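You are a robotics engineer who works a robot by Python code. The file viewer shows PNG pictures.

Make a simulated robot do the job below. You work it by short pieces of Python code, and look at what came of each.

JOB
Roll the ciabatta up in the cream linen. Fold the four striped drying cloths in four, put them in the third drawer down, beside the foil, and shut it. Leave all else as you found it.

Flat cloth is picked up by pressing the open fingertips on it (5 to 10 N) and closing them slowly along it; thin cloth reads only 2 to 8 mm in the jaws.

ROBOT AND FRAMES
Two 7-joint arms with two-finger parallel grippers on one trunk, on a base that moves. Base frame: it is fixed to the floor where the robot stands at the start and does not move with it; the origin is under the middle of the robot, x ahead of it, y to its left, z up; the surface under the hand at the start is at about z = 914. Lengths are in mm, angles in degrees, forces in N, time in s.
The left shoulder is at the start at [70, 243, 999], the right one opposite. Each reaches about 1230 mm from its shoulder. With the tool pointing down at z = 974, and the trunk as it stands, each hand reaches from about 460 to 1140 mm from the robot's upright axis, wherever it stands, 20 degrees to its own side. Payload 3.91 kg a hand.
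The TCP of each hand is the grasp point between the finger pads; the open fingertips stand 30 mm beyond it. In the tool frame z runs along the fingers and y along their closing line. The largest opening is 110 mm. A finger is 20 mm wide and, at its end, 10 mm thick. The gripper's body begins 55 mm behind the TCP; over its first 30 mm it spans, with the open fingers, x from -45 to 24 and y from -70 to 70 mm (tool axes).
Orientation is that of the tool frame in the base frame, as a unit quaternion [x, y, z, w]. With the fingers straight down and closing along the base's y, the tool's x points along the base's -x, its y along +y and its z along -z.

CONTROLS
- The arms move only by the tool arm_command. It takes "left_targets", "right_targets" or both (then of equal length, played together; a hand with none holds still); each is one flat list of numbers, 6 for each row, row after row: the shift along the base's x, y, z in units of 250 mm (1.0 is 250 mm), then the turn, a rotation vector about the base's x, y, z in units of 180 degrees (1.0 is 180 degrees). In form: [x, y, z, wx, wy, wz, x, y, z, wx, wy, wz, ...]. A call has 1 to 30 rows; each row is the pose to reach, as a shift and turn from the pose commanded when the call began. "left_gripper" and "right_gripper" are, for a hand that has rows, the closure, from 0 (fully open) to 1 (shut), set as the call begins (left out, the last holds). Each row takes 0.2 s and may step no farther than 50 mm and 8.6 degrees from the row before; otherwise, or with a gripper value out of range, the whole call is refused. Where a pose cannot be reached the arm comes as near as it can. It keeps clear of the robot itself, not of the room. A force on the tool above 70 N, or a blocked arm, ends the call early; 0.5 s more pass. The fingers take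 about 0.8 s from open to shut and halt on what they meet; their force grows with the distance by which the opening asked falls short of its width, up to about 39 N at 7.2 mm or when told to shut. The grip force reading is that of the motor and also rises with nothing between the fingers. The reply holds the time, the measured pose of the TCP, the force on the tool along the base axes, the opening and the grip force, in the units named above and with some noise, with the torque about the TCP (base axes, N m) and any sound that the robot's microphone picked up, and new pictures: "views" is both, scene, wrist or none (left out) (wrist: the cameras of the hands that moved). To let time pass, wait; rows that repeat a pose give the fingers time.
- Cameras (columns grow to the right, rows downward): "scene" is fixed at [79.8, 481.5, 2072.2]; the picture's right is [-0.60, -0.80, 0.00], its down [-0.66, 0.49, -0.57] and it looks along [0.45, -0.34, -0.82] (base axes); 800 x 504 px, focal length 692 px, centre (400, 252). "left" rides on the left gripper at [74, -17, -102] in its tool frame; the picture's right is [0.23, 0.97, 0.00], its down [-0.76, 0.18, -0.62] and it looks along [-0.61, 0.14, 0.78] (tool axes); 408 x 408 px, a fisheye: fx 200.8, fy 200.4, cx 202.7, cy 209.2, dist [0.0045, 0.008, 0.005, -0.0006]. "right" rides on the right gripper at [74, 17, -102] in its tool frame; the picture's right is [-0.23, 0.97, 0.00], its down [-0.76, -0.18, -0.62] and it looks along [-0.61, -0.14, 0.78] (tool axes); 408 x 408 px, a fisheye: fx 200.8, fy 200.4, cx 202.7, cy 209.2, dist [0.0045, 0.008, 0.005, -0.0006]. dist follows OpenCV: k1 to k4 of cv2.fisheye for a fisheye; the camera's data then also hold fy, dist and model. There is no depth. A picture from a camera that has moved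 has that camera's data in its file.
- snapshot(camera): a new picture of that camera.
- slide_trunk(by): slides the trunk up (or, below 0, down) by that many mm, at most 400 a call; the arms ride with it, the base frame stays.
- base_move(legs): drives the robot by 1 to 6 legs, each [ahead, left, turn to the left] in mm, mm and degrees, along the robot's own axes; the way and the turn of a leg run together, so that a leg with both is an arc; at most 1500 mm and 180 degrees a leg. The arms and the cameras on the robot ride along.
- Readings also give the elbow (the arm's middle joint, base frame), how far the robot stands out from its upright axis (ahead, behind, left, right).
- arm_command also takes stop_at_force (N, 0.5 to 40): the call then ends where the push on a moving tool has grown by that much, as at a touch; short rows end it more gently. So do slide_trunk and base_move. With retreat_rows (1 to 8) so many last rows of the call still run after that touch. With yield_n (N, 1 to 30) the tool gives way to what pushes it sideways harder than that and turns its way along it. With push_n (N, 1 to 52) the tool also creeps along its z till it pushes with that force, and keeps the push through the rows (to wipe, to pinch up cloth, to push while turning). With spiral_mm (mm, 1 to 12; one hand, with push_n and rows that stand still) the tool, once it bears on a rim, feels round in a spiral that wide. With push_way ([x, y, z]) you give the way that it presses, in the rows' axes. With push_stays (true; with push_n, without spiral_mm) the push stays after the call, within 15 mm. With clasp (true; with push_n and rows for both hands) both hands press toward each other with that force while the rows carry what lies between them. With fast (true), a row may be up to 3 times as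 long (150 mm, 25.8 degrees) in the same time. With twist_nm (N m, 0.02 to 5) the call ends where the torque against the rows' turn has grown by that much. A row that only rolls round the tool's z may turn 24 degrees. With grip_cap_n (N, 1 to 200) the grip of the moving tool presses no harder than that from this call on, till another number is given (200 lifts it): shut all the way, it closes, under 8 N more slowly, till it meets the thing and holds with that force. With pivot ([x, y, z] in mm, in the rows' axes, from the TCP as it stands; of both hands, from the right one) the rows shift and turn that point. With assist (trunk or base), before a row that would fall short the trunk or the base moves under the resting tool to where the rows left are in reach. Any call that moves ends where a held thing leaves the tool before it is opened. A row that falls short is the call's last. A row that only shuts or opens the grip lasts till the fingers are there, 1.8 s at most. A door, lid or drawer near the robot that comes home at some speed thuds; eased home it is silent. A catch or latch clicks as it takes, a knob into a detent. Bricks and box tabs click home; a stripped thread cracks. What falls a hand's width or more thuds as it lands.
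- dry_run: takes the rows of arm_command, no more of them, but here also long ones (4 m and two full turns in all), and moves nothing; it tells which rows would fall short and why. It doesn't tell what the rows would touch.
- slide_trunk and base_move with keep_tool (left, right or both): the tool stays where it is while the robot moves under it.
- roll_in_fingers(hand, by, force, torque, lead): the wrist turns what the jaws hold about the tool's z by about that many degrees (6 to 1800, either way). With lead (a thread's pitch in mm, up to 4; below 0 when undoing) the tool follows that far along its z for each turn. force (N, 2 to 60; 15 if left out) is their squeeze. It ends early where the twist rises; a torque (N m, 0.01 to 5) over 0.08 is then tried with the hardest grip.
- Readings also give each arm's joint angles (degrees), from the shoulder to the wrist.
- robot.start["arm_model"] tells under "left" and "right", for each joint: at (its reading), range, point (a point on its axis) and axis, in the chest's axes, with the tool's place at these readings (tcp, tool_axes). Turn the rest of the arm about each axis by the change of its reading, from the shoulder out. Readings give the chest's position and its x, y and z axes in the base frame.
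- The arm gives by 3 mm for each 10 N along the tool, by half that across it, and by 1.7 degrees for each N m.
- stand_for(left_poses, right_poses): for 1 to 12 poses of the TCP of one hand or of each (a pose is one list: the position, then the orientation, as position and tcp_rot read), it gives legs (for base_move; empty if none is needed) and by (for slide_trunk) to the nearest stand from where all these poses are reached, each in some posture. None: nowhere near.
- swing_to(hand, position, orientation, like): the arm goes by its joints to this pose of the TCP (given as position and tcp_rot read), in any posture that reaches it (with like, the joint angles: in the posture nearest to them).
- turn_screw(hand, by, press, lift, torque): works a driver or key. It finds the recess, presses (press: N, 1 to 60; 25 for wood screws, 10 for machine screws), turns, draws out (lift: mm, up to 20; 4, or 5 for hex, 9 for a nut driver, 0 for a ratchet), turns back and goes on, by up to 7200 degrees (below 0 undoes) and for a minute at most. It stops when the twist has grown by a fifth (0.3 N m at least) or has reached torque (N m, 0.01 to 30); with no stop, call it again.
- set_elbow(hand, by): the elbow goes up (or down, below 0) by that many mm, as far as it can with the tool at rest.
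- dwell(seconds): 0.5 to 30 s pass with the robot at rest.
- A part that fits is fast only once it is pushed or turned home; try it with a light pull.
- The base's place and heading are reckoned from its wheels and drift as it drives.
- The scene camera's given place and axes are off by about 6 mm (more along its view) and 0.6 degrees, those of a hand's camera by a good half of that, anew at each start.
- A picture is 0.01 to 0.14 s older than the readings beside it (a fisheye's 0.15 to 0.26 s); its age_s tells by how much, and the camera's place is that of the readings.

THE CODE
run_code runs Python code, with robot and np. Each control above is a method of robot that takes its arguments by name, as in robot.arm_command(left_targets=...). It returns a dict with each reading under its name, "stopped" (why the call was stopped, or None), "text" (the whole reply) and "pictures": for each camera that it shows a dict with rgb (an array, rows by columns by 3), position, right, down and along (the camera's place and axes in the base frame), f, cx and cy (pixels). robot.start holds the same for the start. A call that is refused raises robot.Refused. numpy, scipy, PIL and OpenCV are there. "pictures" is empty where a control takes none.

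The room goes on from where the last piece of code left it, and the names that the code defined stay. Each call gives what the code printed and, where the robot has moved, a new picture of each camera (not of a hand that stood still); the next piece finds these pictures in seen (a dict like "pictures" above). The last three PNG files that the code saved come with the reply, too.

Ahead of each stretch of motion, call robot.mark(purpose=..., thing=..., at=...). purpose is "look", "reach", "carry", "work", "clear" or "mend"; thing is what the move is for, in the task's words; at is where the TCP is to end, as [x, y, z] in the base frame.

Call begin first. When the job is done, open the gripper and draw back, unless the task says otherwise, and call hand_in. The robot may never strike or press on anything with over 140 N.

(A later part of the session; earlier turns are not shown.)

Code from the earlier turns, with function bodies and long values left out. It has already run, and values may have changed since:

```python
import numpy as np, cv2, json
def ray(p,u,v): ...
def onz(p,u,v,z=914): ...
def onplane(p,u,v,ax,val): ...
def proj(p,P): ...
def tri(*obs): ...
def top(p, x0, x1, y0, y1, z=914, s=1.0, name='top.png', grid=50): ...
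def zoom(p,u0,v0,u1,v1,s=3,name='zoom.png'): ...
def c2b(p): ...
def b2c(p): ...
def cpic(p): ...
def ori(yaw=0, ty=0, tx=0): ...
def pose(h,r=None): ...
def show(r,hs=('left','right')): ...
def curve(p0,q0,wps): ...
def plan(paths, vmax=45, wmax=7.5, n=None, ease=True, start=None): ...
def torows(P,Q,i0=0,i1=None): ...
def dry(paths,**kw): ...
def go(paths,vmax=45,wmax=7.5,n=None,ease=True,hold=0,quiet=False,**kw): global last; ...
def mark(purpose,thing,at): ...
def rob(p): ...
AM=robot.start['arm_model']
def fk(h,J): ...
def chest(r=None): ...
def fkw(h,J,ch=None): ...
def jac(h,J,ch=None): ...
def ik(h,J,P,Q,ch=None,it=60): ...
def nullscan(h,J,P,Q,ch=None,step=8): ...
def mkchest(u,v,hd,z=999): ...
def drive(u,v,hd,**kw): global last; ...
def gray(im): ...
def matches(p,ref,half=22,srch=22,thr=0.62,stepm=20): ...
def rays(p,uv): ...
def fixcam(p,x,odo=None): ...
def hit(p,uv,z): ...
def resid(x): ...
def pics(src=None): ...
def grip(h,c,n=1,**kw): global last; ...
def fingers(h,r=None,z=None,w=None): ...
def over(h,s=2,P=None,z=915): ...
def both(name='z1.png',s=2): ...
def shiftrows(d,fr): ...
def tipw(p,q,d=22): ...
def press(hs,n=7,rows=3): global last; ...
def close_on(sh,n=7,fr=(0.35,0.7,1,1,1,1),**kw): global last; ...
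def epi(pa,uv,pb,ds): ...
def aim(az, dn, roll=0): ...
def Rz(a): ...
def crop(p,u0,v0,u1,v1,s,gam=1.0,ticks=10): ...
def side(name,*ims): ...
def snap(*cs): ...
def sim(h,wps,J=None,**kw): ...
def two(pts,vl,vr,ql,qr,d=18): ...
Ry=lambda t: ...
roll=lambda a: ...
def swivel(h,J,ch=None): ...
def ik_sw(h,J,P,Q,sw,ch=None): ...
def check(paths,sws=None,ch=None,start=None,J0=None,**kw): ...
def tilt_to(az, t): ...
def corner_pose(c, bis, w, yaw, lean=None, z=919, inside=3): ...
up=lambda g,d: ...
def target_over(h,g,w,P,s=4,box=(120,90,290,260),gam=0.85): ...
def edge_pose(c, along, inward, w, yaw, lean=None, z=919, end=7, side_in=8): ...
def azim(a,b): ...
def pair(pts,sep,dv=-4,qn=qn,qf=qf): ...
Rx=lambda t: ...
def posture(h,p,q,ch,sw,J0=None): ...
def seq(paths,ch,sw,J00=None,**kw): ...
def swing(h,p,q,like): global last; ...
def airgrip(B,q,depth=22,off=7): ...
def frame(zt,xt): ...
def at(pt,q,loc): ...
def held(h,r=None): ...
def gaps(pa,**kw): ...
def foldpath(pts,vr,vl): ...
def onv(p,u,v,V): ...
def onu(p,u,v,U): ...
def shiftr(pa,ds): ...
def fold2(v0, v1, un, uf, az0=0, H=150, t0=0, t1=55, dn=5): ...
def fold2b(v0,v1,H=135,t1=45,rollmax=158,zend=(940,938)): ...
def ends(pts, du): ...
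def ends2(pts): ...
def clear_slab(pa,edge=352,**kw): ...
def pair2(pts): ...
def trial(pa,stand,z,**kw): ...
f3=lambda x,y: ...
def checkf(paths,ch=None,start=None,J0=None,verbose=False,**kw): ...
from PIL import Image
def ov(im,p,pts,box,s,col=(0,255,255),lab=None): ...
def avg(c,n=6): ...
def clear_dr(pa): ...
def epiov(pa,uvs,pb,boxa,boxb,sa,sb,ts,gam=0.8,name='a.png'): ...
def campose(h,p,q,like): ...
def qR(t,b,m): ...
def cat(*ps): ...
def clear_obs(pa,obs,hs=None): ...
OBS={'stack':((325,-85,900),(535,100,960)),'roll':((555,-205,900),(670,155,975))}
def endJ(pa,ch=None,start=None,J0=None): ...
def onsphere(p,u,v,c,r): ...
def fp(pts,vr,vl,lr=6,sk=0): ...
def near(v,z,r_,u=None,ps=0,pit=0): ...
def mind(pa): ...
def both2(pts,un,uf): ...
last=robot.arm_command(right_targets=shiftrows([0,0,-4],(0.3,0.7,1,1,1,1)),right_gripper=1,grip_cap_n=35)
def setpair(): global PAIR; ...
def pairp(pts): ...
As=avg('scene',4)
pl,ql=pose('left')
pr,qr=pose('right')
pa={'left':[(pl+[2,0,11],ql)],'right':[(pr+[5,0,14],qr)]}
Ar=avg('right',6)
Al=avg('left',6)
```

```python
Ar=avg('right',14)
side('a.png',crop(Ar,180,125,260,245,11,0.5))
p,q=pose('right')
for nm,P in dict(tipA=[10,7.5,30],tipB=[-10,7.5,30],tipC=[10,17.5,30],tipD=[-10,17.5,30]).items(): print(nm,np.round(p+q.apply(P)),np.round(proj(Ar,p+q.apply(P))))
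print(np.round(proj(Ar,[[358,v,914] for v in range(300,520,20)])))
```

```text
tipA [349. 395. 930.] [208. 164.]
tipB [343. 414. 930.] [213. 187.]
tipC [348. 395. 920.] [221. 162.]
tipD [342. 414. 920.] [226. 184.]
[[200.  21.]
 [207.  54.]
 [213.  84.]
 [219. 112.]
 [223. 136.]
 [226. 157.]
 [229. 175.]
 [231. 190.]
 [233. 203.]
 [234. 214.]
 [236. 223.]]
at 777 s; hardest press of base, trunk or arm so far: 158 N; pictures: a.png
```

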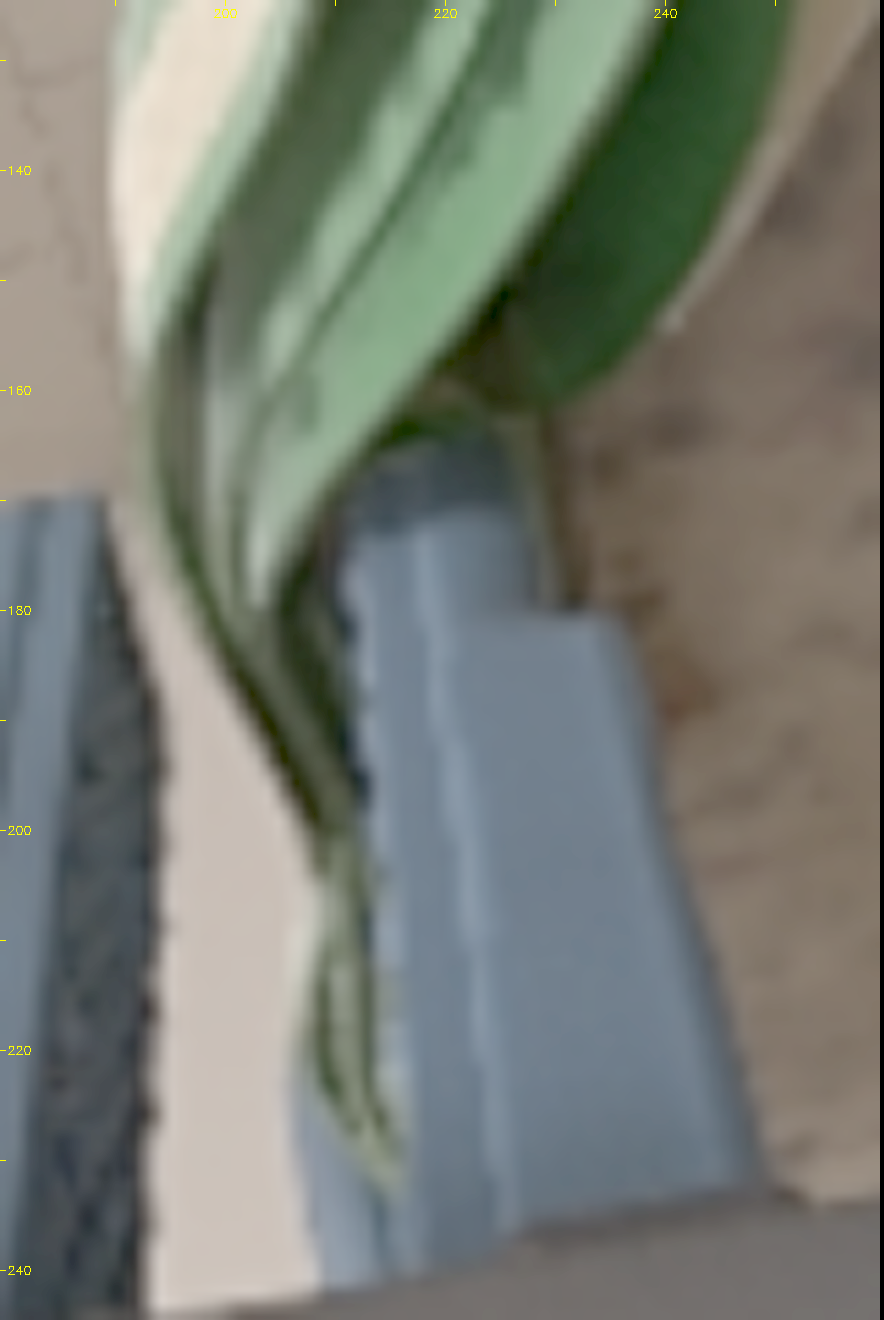

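```python
pr,qr=pose('right')
pa={'right':[(pr+[-22,-4,-4],qr),tipw([305,378,922],aim(10,5,90),30)]}
checkf(pa); 
mark('clear','green striped cloth',pa['right'][-1][0])
go(pa,vmax=12,hold=3,right_gripper=1-26/110)
Ar=avg('right',6); Al=avg('left',6)
side('a.png',crop(Ar,140,10,290,250,5,0.6),crop(Al,120,70,260,260,5,0.6))
```

```text
right free end [  59.   11. -107.   91.  -23. -102.   21.] min [  59.   11. -107.   89.  -23. -102.   21.] max [  61.   12. -106.   91.  -22.  -94.   21.] elb [ 258.  -93. 1128.] []
right [276.  373.  924.2] z [ 0.98  0.18 -0.08] y [-0.08 -0.02 -1.  ] F [0.3 0.4 0.3] w 26.2 g 0.0 elb [ 258.  -98. 1129.] J [  59.   12. -107.   92.  -24. -103.   21.]
t 778.9 stopped None base [-352.  -30.] 24.5 chest z 1416.2
   right joints allow a turn about the tool's z of: [180.0, -230.0] | hardest press of base, trunk or arm so far: 158 N | stops so far: 3
at 779 s; hardest press of base, trunk or arm so far: 158 N; pictures: scene, right, a.png
```

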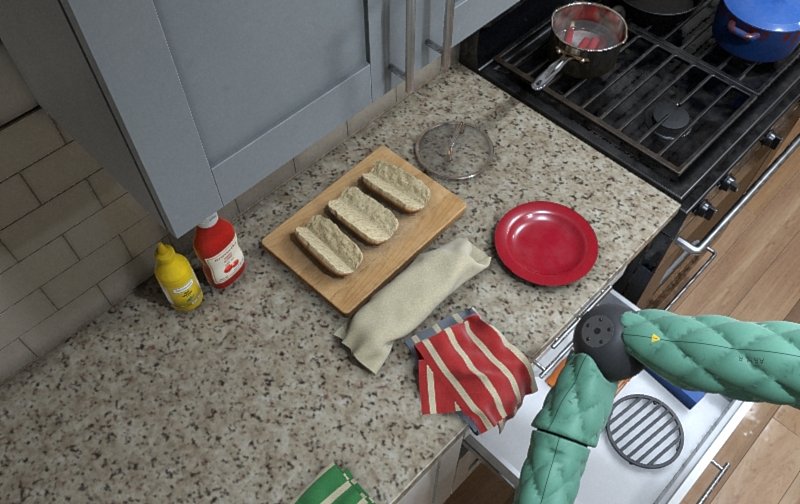

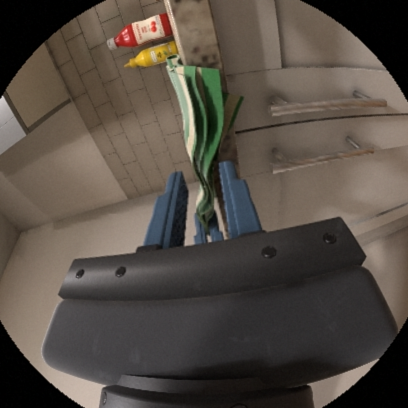

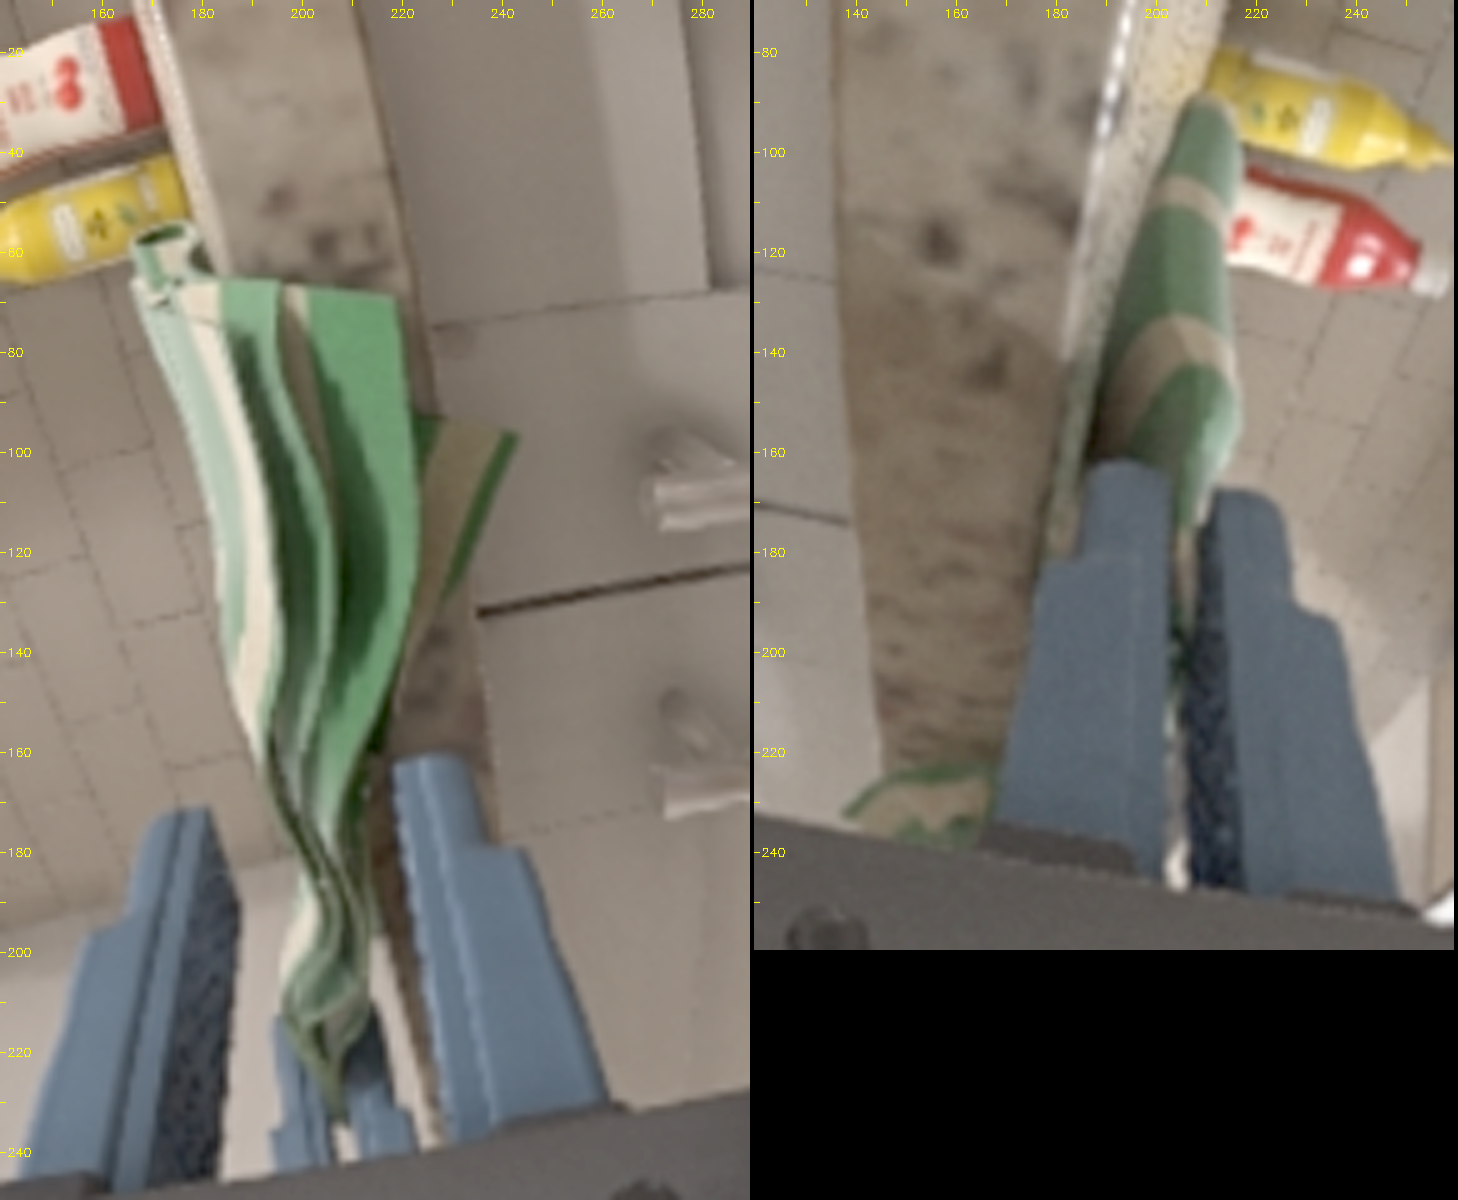

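```python
pl,ql=pose('left'); pr,qr=pose('right')
for azl,uL,vL,zL in ((0,400,320,1290),(10,400,320,1290),(-10,400,320,1290)):
    L=[tipw([372,455,1010],aim(-18,3,-75),30),tipw([390,400,1130],aim(-12+azl*.3,2,-40),30),tipw([uL,vL,zL],aim(azl,0,0),30)]
    Rr=[tipw([280,335,950],aim(14,5,100),30),tipw([270,280,1010],aim(20,3,135),30),tipw([270,260,1085],aim(25,0,180),30)]
    pa={'left':L,'right':Rr}
    print(azl); checkf(pa); mind(pa); clear_slab(pa); clear_obs(pa,OBS)
print(np.round(proj(As,[[400,320,1290],[380,320,1095],[450,320,1050],[400,200,1290],[380,200,1095],[450,200,1050]])))
```

```text
0
left free end [  41.   30.  -47.  120.   -4.  -48. -130.] min [  28.   30.  -67.   91.   -4.  -48. -130.] max [ 41.  46. -40. 120.  45.  13. -81.] elb [-180.  587. 1067.] ['sing']
right free end [ 49.  32. -89. 122. -41. -89.  89.] min [  49.   11. -107.   91.  -41. -103.   21.] max [ 59.  32. -89. 122. -24. -89.  89.] elb [ 249. -300. 1103.] []
hand to hand 65
left body clearance to the slab 56
right body clearance to the slab 126
left stack 299; left roll 359; right stack 134; right roll 343; 
10
left free end [  38.   23.  -44.  120.  -14.  -58. -131.] min [  26.   23.  -67.   91.  -14.  -58. -131.] max [ 38.  46. -37. 120.  45.  13. -81.] elb [-162.  535. 1031.] ['sing']
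right free end [ 49.  32. -89. 122. -41. -89.  89.] min [  49.   11. -107.   91.  -41. -103.   21.] max [ 59.  32. -89. 122. -24. -89.  89.] elb [ 249. -300. 1103.] []
hand to hand 65
left body clearance to the slab 51
right body clearance to the slab 126
left stack 293; left roll 350; right stack 134; right roll 343; 
-10
left free end [  46.   36.  -52.  118.    5.  -37. -129.] min [  30.   36.  -67.   91.    5.  -37. -129.] max [ 46.  46. -45. 118.  45.  13. -81.] elb [-195.  635. 1116.] ['sing']
right free end [ 49.  32. -89. 122. -41. -89.  89.] min [  49.   11. -107.   91.  -41. -103.   21.] max [ 59.  32. -89. 122. -24. -89.  89.] elb [ 249. -300. 1103.] []
hand to hand 65
left body clearance to the slab 56
right body clearance to the slab 126
left stack 305; left roll 366; right stack 134; right roll 343; 
[[340. 427.]
 [359. 486.]
 [328. 461.]
 [412. 361.]
 [419. 428.]
 [387. 407.]]
at 779 s; hardest press of base, trunk or arm so far: 158 N; pictures: none, as the robot has not moved
```

```python
L=[tipw([378,458,1010],aim(-18,3,-72),30),tipw([400,410,1160],aim(-10,2,-32),30),tipw([415,285,1290],aim(0,0,0),30)]
Rr=[tipw([275,335,950],aim(14,5,100),30),tipw([262,275,1020],aim(18,3,140),30),tipw([262,235,1090],aim(20,0,180),30)]
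pa={'left':L,'right':Rr}
checkf(pa); mind(pa); clear_obs(pa,OBS)
mark('mend','green striped cloth',L[-1][0])
go(pa,vmax=28,wmax=6,hold=4,right_gripper=1-64/110)
robot.dwell(seconds=1.0)
Ar=avg('right',6); Al=avg('left',4); As=avg('scene',3)
side('a.png',crop(Ar,80,60,330,330,3,0.7,20),crop(As,290,330,470,504,4,0.8))
```

```text
left free end [  42.   26.  -49.  118.   -6.  -50. -130.] min [  30.   26.  -67.   91.   -6.  -50. -130.] max [ 42.  46. -42. 118.  45.  13. -81.] elb [-152.  565. 1063.] ['sing']
right free end [ 47.  32. -88. 124. -42. -95.  88.] min [  47.   11. -107.   91.  -42. -103.   21.] max [ 59.  32. -88. 124. -24. -95.  88.] elb [ 243. -304. 1096.] []
hand to hand 65
left stack 306; left roll 355; right stack 148; right roll 352; 
left [ 385.   284.6 1290.5] z [1. 0. 0.] y [ 0. -1. -0.] F [ 2.5 -1.5  1.4] w 4.8 g 38.2 elb [-156.  571. 1073.] J [  43.   27.  -50.  120.   -7.  -51. -128.]
right [ 233.2  224.6 1090.3] z [ 0.94  0.34 -0.  ] y [-0.34  0.94 -0.  ] F [0.4 0.2 0. ] w 64.1 g 0.0 elb [ 241. -305. 1093.] J [ 47.  32. -88. 125. -42. -96.  87.]
t 784.0 stopped None base [-352.  -30.] 24.5 chest z 1415.5
   left joints allow a turn about the tool's z of: [140.0, -110.0] | right joints allow a turn about the tool's z of: [130.0, -320.0] | hardest press of base, trunk or arm so far: 158 N | stops so far: 3
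at 785 s; hardest press of base, trunk or arm so far: 158 N; pictures: scene, right, left, a.png
```

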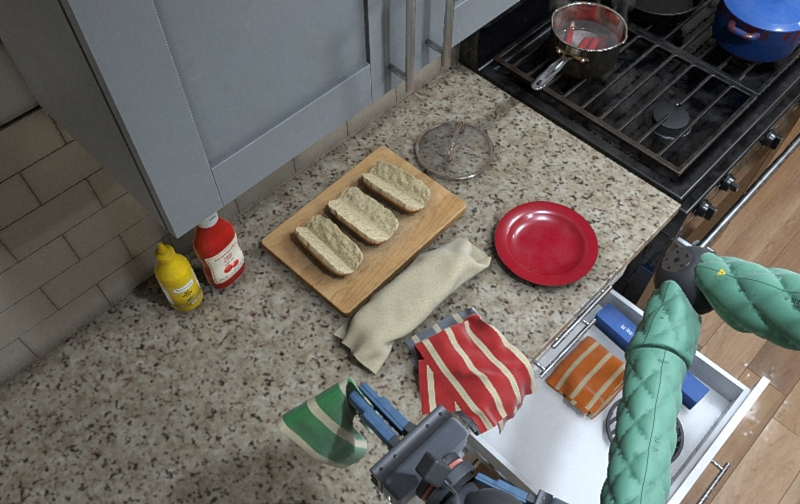

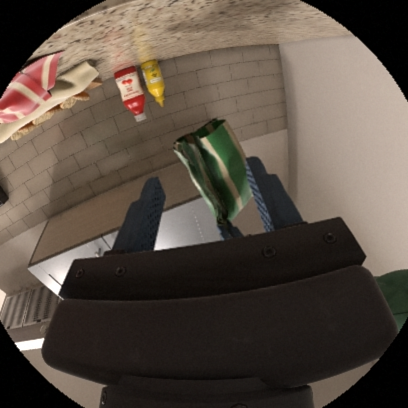

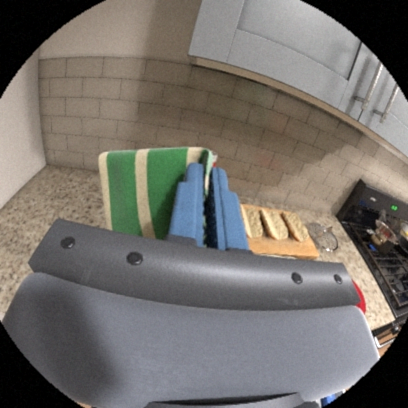

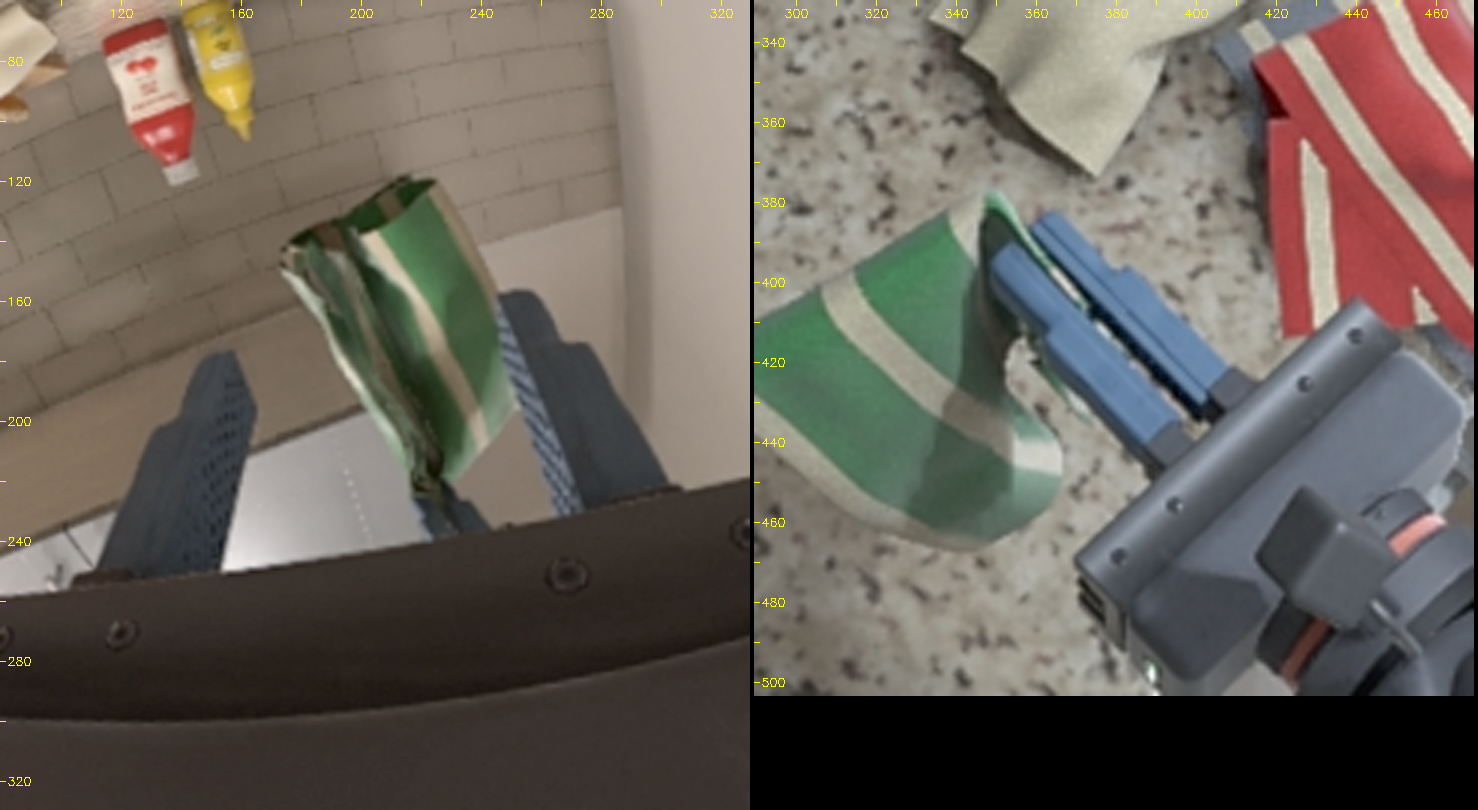

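```python
Ar=avg('right',14)
im=crop(Ar,160,105,260,240,10,0.55)
side('a.png',im)
pl,ql=pose('left'); G=pl+ql.apply([0,0,10])
def onsph(P,uv,C,r):
    o,d=ray(P,*uv); b=d@(C-o); disc=b*b-((C-o)@(C-o)-r*r)
    return np.round(o+d*(b-np.sqrt(disc))) if disc>0 else None
for uv in ((174,144),(176,139),(182,137),(192,133),(197,135),(214,118),(224,120)):
    print(uv,[onsph(Ar,uv,G,r) for r in (185,200,240)])
print(G,np.round(Ar['position']))
```

```text
(174, 144) [None, array([ 387.,  237., 1096.]), array([ 311.,  228., 1073.])]
(176, 139) [None, array([ 401.,  244., 1095.]), array([ 316.,  232., 1070.])]
(182, 137) [None, array([ 395.,  252., 1093.]), array([ 313.,  237., 1070.])]
(192, 133) [None, array([ 392.,  266., 1091.]), array([ 311.,  247., 1069.])]
(197, 135) [array([ 438.,  284., 1111.]), array([ 377.,  268., 1092.]), array([ 306.,  250., 1070.])]
(214, 118) [None, None, array([ 320.,  275., 1063.])]
(224, 120) [None, None, array([ 311.,  282., 1066.])]
[ 395.01671142  284.61016269 1290.51512841] [ 129.  205. 1017.]
at 785 s; hardest press of base, trunk or arm so far: 158 N; pictures: a.png
```

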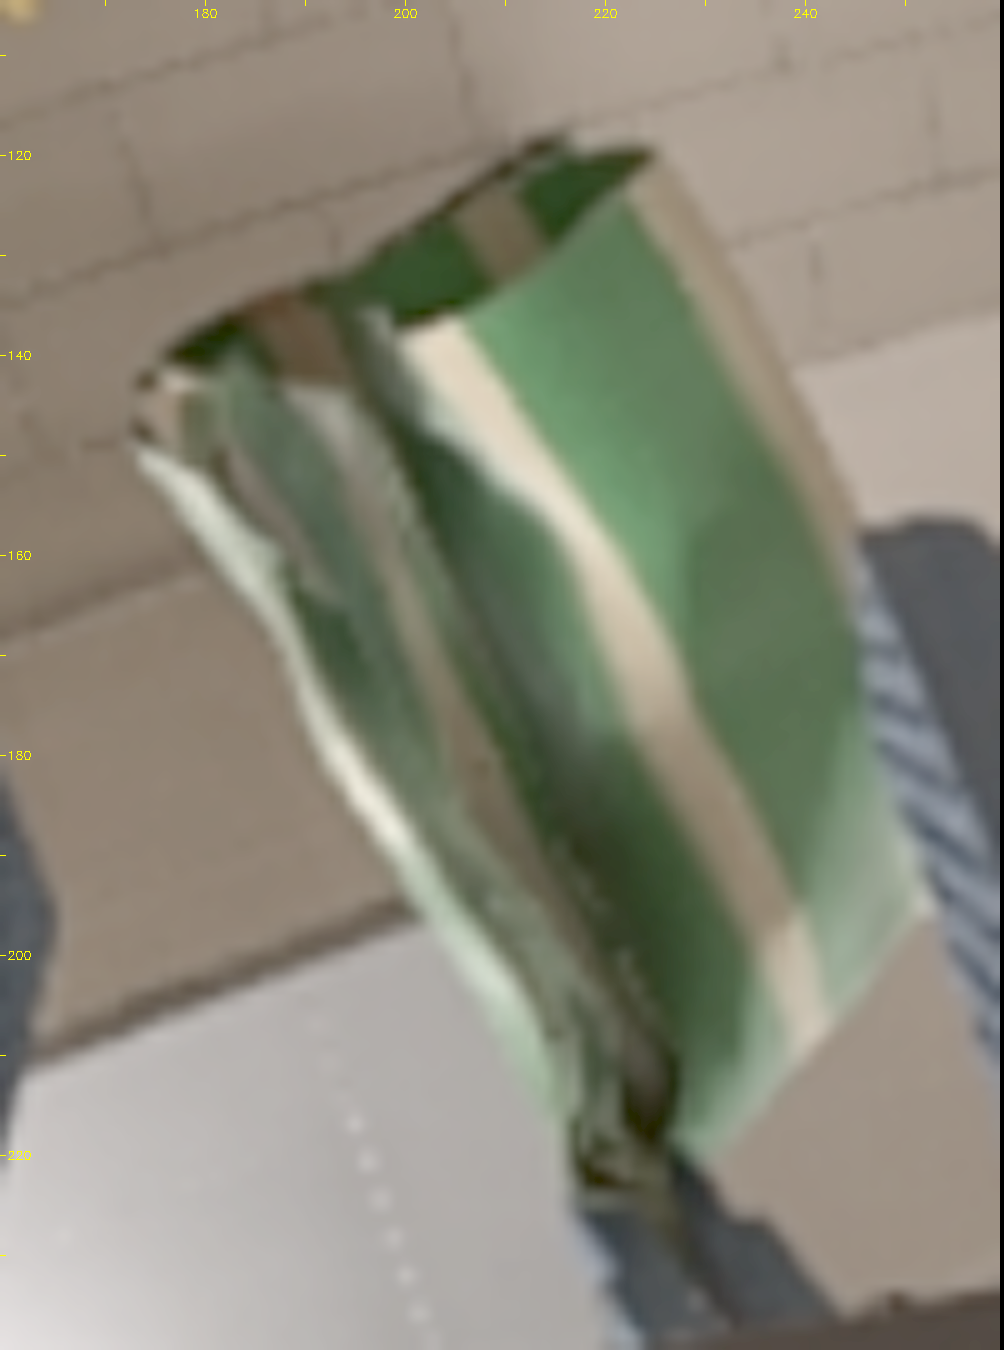

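```python
As=avg('scene',6)
epiov(Ar,[(174,143),(183,141),(198,136),(224,120)],As,(160,105,260,240),(270,365,420,490),6,7,list(range(220,381,20)),gam=0.65)
```

```text
(174, 143) [(220, [338, 232, 1080]), (260, [376, 236, 1092]), (300, [414, 241, 1103]), (340, [452, 246, 1115]), (380, [490, 251, 1126])]
(183, 141) [(220, [337, 241, 1081]), (260, [374, 248, 1093]), (300, [412, 255, 1104]), (340, [450, 261, 1116]), (380, [487, 268, 1128])]
(198, 136) [(220, [333, 258, 1080]), (260, [370, 268, 1092]), (300, [407, 277, 1103]), (340, [444, 287, 1115]), (380, [481, 297, 1126])]
(224, 120) [(220, [326, 288, 1070]), (260, [362, 303, 1079]), (300, [397, 318, 1089]), (340, [433, 334, 1098]), (380, [469, 349, 1108])]
at 785 s; hardest press of base, trunk or arm so far: 158 N; pictures: a.png
```

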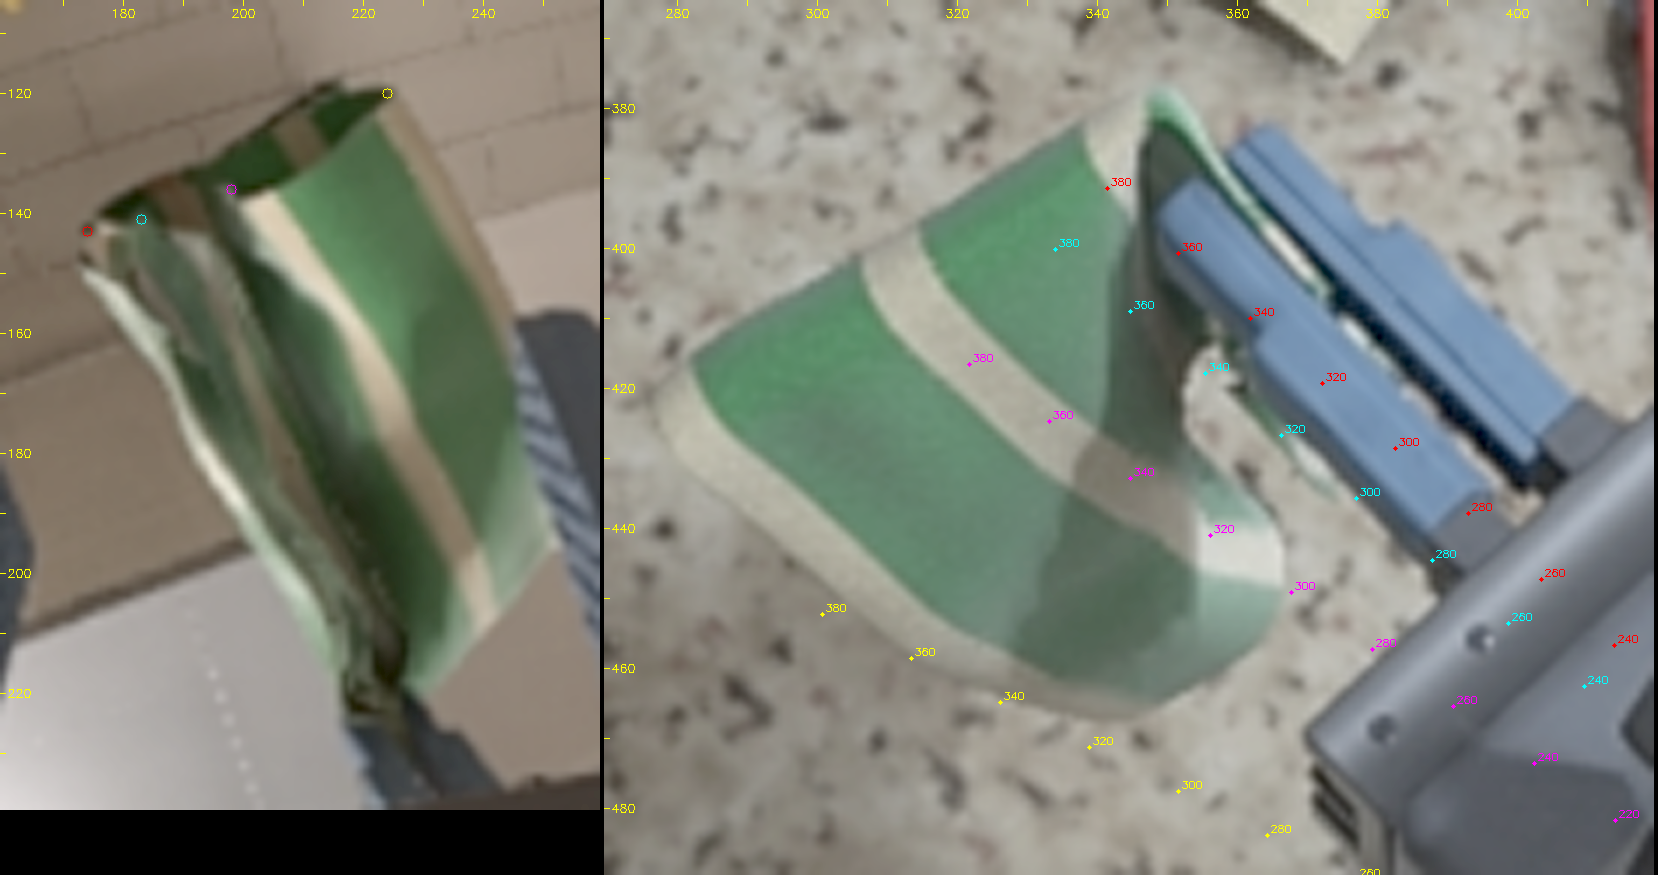

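```python
pl,ql=pose('left'); G=pl+ql.apply([0,0,10])
q=aim(10,18,0)
pa={'left':[at(G+[12,0,0],q,[0,0,10])],'right':[tipw([312,228,1112],aim(16,0,180),30)]}
checkf(pa); mind(pa); clear_obs(pa,OBS)
mark('reach','green striped cloth, open corners',pa['right'][-1][0])
go(pa,vmax=20,wmax=3.5,hold=4,right_gripper=1-56/110)
robot.dwell(seconds=1.0)
Ar=avg('right',10); As=avg('scene',4)
side('a.png',crop(Ar,140,90,280,250,6,0.6),crop(As,270,365,420,500,6,0.7))
```

```text
left free end [  50.   23.  -51.  117.    5.  -75. -131.] min [  43.   23.  -51.  117.   -7.  -75. -131.] max [  50.   27.  -50.  119.    5.  -50. -128.] elb [ -92.  556. 1106.] []
right free end [ 49.  33. -85. 122. -38. -95.  87.] min [ 47.  32. -88. 122. -42. -95.  87.] max [ 49.  33. -85. 124. -38. -95.  87.] elb [ 255. -309. 1110.] []
hand to hand 136
left stack 307; left roll 357; right stack 130; right roll 326; 
left [ 397.5  282.6 1293.1] z [ 0.94  0.16 -0.31] y [ 0.17 -0.99  0.  ] F [ 1.7 -1.   0.9] w 4.8 g 37.9 elb [ -95.  560. 1110.] J [  50.   23.  -52.  118.    5.  -76. -131.]
right [ 283.2  219.9 1112.4] z [ 0.96  0.28 -0.01] y [-0.28  0.96  0.  ] F [0.  0.3 0.1] w 56.1 g 0.1 elb [ 252. -311. 1109.] J [ 49.  33. -85. 124. -39. -96.  86.]
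t 787.7 stopped None base [-352.  -30.] 24.5 chest z 1415.6
   left joints allow a turn about the tool's z of: [130.0, -100.0] | right joints allow a turn about the tool's z of: [130.0, -320.0] | hardest press of base, trunk or arm so far: 158 N | stops so far: 3
at 789 s; hardest press of base, trunk or arm so far: 158 N; pictures: scene, right, left, a.png
```

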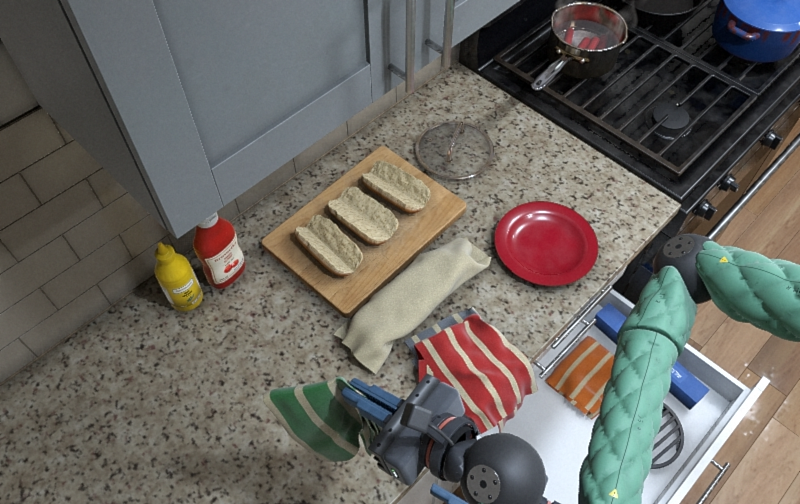

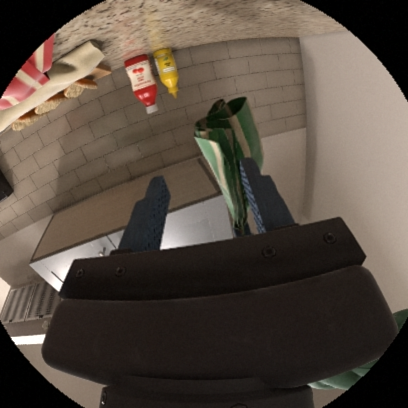

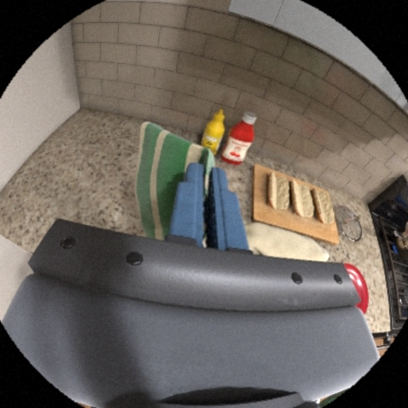

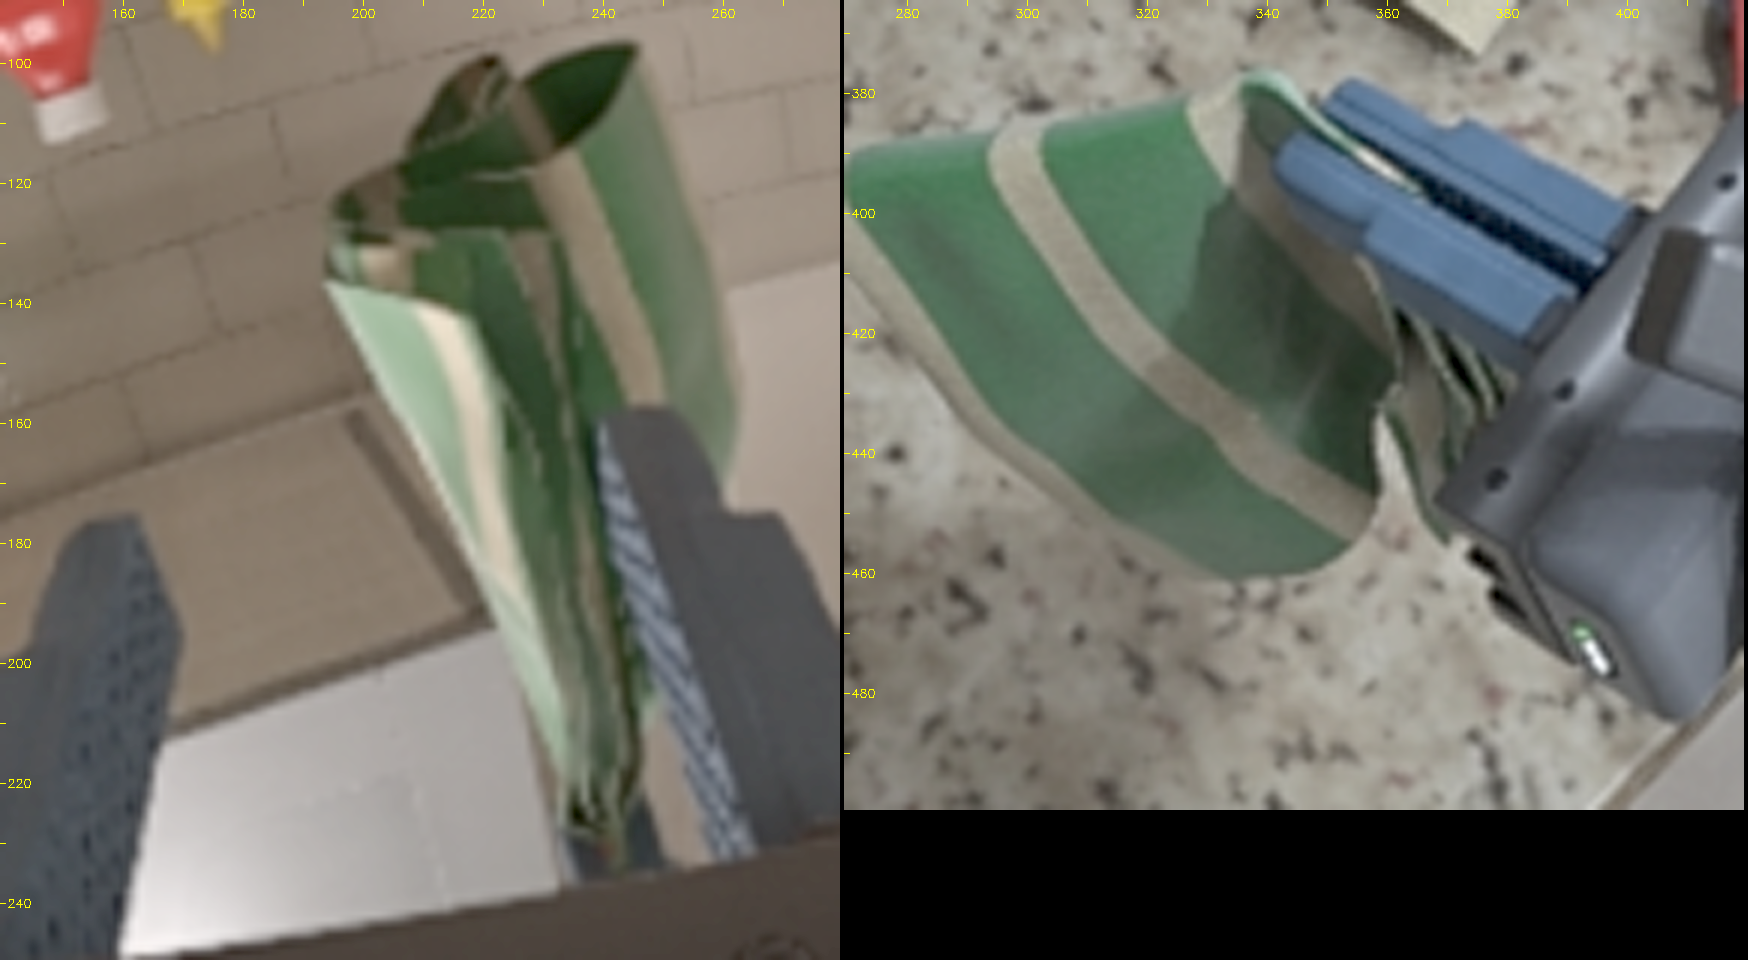

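```python
print(tri((Ar,231,128),(As,369,455)))
epiov(Ar,[(217,143),(212,130),(222,128),(231,128),(194,136)],As,(180,90,270,190),(335,400,410,475),9,11,list(range(170,271,10)),gam=0.6)
```

```text
(array([ 397.6,  286. , 1108.3]), [3.5, 3.5])
(217, 143) [(170, [332, 250, 1096]), (190, [350, 255, 1103]), (210, [368, 260, 1110]), (230, [386, 266, 1117]), (250, [405, 271, 1124]), (270, [423, 276, 1130])]
(212, 130) [(170, [336, 250, 1085]), (190, [355, 255, 1091]), (210, [373, 260, 1096]), (230, [392, 265, 1102]), (250, [410, 270, 1107]), (270, [429, 275, 1113])]
(222, 128) [(170, [334, 258, 1085]), (190, [352, 264, 1091]), (210, [370, 270, 1096]), (230, [388, 276, 1102]), (250, [407, 282, 1107]), (270, [425, 288, 1113])]
(231, 128) [(170, [331, 264, 1087]), (190, [349, 271, 1092]), (210, [367, 278, 1098]), (230, [385, 285, 1104]), (250, [403, 292, 1109]), (270, [421, 298, 1115])]
(194, 136) [(170, [339, 234, 1087]), (190, [358, 238, 1092]), (210, [377, 241, 1098]), (230, [396, 244, 1103]), (250, [415, 247, 1109]), (270, [434, 250, 1115])]
at 789 s; hardest press of base, trunk or arm so far: 158 N; pictures: a.png
```

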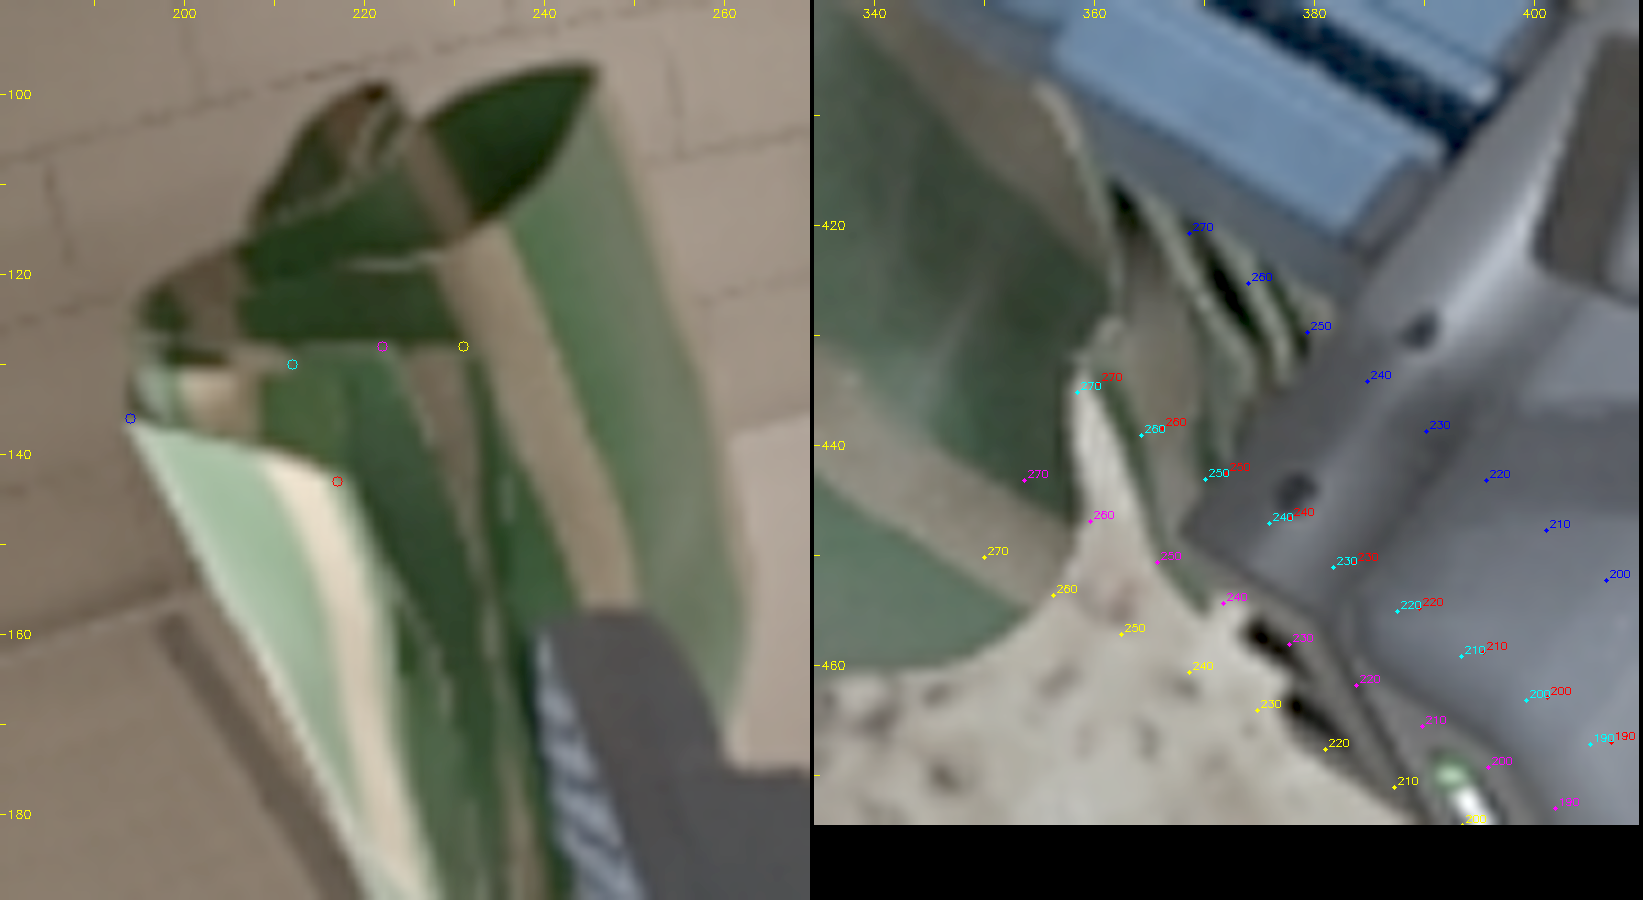

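```python
print(np.array(AM['left']['range']).tolist(),np.array(AM['right']['range']).tolist())
pl,ql=pose('left'); G=pl+ql.apply([0,0,10]); B0=np.array([386,272,1106.])
for Gn in ([407,285,1290],[420,200,1290],[470,240,1290]):
  for al,ar in ((45,0),(55,5),(40,-10),(60,15)):
    B=np.array(Gn)+Rz(al-10).apply(B0-G); qr_=aim(ar,0,180)
    pa={'left':[at(Gn,aim(al,18,0),[0,0,10])],'right':[airgrip(B,qr_,25,10)]}
    print(Gn,al,ar); checkf(pa)
```

```text
[[-66.0, 170.0], [-23.0, 147.0], [-147.0, 147.0], [2.0, 144.0], [-164.0, 164.0], [-115.0, 115.0], [-172.0, 172.0]] [[-66.0, 170.0], [-23.0, 147.0], [-147.0, 147.0], [2.0, 144.0], [-164.0, 164.0], [-115.0, 115.0], [-172.0, 172.0]]
[407, 285, 1290] 45 0
left free end [  52.   11.  -55.  109.  -20. -105. -119.] min [  50.   11.  -55.  109.  -20. -105. -131.] max [  52.   23.  -52.  117.    5.  -75. -119.] elb [ -19.  473. 1104.] []
right free end [  52.   25.  -79.  106.  -35. -101.   87.] min [  49.   25.  -85.  106.  -38. -101.   87.] max [ 52.  33. -79. 122. -35. -95.  87.] elb [ 265. -233. 1110.] []
[407, 285, 1290] 55 5
left free end [  53.    8.  -56.  105.  -26. -113. -117.] min [  50.    8.  -56.  105.  -26. -113. -131.] max [  53.   23.  -52.  117.    5.  -75. -117.] elb [   0.  451. 1110.] ['J6']
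right free end [ 52.  28. -79. 108. -34. -96.  88.] min [ 49.  28. -85. 108. -38. -96.  87.] max [ 52.  33. -79. 122. -34. -95.  88.] elb [ 269. -252. 1118.] []
[407, 285, 1290] 40 -10
left free end [  52.   13.  -55.  111.  -17. -101. -121.] min [  50.   13.  -55.  111.  -17. -101. -131.] max [  52.   23.  -52.  117.    5.  -75. -121.] elb [ -29.  484. 1102.] []
right free end [  51.   22.  -77.  102.  -37. -110.   85.] min [  49.   22.  -85.  102.  -38. -110.   85.] max [ 51.  33. -77. 122. -37. -95.  87.] elb [ 257. -199. 1100.] []
[407, 285, 1290] 60 15
left free end [  54.    7.  -56.  103.  -28. -117. -116.] min [  50.    7.  -56.  103.  -28. -117. -131.] max [  54.   23.  -52.  117.    5.  -75. -116.] elb [   9.  441. 1114.] ['J6']
right free end [ 53.  32. -81. 110. -33. -86.  90.] min [ 49.  32. -85. 110. -38. -95.  87.] max [ 53.  33. -81. 122. -33. -86.  90.] elb [ 276. -286. 1135.] []
[420, 200, 1290] 45 0
left free end [  53.    4.  -59.  105.  -24. -109. -118.] min [  50.    4.  -59.  105.  -24. -109. -131.] max [  53.   23.  -52.  117.    5.  -75. -118.] elb [  19.  412. 1108.] []
right free end [ 50.  35. -78. 113. -34. -99.  89.] min [ 49.  33. -85. 113. -38. -99.  87.] max [ 50.  35. -78. 122. -34. -95.  89.] elb [ 264. -320. 1125.] []
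[420, 200, 1290] 55 5
left free end [  54.    1.  -59.  101.  -29. -116. -116.] min [  50.    1.  -59.  101.  -29. -116. -131.] max [  54.   23.  -52.  117.    5.  -75. -116.] elb [  35.  389. 1116.] ['J6']
right free end [ 51.  37. -79. 114. -33. -94.  90.] min [ 49.  33. -85. 114. -38. -95.  87.] max [ 51.  37. -79. 122. -33. -94.  90.] elb [ 266. -338. 1135.] []
[420, 200, 1290] 40 -10
left free end [  53.    5.  -59.  107.  -21. -105. -119.] min [  50.    5.  -59.  107.  -21. -105. -131.] max [  53.   23.  -52.  117.    5.  -75. -119.] elb [  11.  424. 1105.] []
right free end [  50.   31.  -77.  110.  -36. -109.   87.] min [  49.   31.  -85.  110.  -38. -109.   87.] max [ 50.  33. -77. 122. -36. -95.  87.] elb [ 260. -286. 1110.] []
[420, 200, 1290] 60 15
left free end [  55.   -0.  -59.   98.  -31. -120. -115.] min [  50.   -0.  -59.   98.  -31. -120. -131.] max [  55.   23.  -52.  117.    5.  -75. -115.] elb [  43.  379. 1121.] ['J6']
right free end [ 52.  41. -81. 116. -33. -83.  92.] min [ 49.  33. -85. 116. -38. -95.  87.] max [ 52.  41. -81. 122. -33. -83.  92.] elb [ 268. -371. 1156.] []
[470, 240, 1290] 45 0
left free end [  55.    5.  -56.   99.  -22. -103. -118.] min [  50.    5.  -56.   99.  -22. -103. -131.] max [  55.   23.  -52.  117.    5.  -75. -118.] elb [  24.  423. 1121.] []
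right free end [ 53.  31. -77. 105. -32. -95.  89.] min [ 49.  31. -85. 105. -38. -95.  87.] max [ 53.  33. -77. 122. -32. -95.  89.] elb [ 275. -282. 1131.] []
[470, 240, 1290] 55 5
left free end [  56.    2.  -57.   95.  -27. -110. -115.] min [  50.    2.  -57.   95.  -27. -110. -131.] max [  56.   23.  -52.  117.    5.  -75. -115.] elb [  41.  399. 1130.] []
right free end [ 53.  33. -78. 106. -32. -89.  91.] min [ 49.  33. -85. 106. -38. -95.  87.] max [ 53.  34. -78. 122. -32. -89.  91.] elb [ 277. -300. 1140.] []
[470, 240, 1290] 40 -10
left free end [  54.    6.  -56.  101.  -19.  -99. -119.] min [  50.    6.  -56.  101.  -19.  -99. -131.] max [  54.   23.  -52.  117.    5.  -75. -119.] elb [  15.  435. 1118.] []
right free end [  52.   27.  -76.  101.  -34. -104.   88.] min [  49.   27.  -85.  101.  -38. -104.   87.] max [ 52.  33. -76. 122. -34. -95.  88.] elb [ 270. -248. 1118.] []
[470, 240, 1290] 60 15
left free end [  57.    0.  -57.   92.  -29. -113. -114.] min [  50.    0.  -57.   92.  -29. -113. -131.] max [  57.   23.  -52.  117.    5.  -75. -114.] elb [  49.  387. 1135.] ['J6']
right free end [ 54.  37. -80. 108. -31. -79.  93.] min [ 49.  33. -85. 108. -38. -95.  87.] max [ 54.  37. -80. 122. -31. -79.  93.] elb [ 281. -333. 1158.] []
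at 789 s; hardest press of base, trunk or arm so far: 158 N; pictures: none, as the robot has not moved
```

```python
Gn=np.array([450,275,1290.])
pa={'left':[at(Gn,aim(45,18,0),[0,0,10])],'right':[tipw([372,250,1116],aim(2,0,180),30)]}
checkf(pa); mind(pa); clear_obs(pa,OBS)
mark('reach','green striped cloth, open corners',pa['right'][-1][0])
go(pa,vmax=20,wmax=4.5,hold=4,right_gripper=1-50/110)
robot.dwell(seconds=1.0)
Ar=avg('right',10); As=avg('scene',4); Al=avg('left',4)
side('a.png',crop(Ar,140,70,280,250,6,0.6),crop(As,250,340,400,490,6,0.7))
```

```text
left free end [  54.    8.  -55.  103.  -20. -102. -119.] min [  50.    8.  -55.  103.  -20. -102. -131.] max [  54.   23.  -52.  117.    5.  -75. -119.] elb [   3.  452. 1115.] []
right free end [  50.   26.  -80.  112.  -37. -104.   86.] min [  49.   26.  -85.  112.  -38. -104.   86.] max [ 50.  33. -80. 122. -37. -95.  87.] elb [ 258. -247. 1101.] []
hand to hand 122
left stack 316; left roll 312; right stack 127; right roll 291; 
left [ 443.2  269.4 1293.2] z [ 0.67  0.67 -0.31] y [ 0.71 -0.71 -0.  ] F [ 0.5 -0.9  0.4] w 4.8 g 38.0 elb [  -0.  454. 1117.] J [  54.    9.  -55.  104.  -21. -103. -119.]
right [ 342.3  249.2 1115.5] z [1.   0.04 0.  ] y [-0.04  1.   -0.  ] F [0.1 0.1 0.3] w 50.2 g 0.0 elb [ 256. -249. 1103.] J [  50.   27.  -80.  113.  -38. -104.   85.]
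t 792.8 stopped None base [-352.  -30.] 24.5 chest z 1415.9
   left joints allow a turn about the tool's z of: [130.0, -20.0] | right joints allow a turn about the tool's z of: [120.0, -180.0] | hardest press of base, trunk or arm so far: 158 N | stops so far: 3
at 794 s; hardest press of base, trunk or arm so far: 158 N; pictures: scene, right, left, a.png
```

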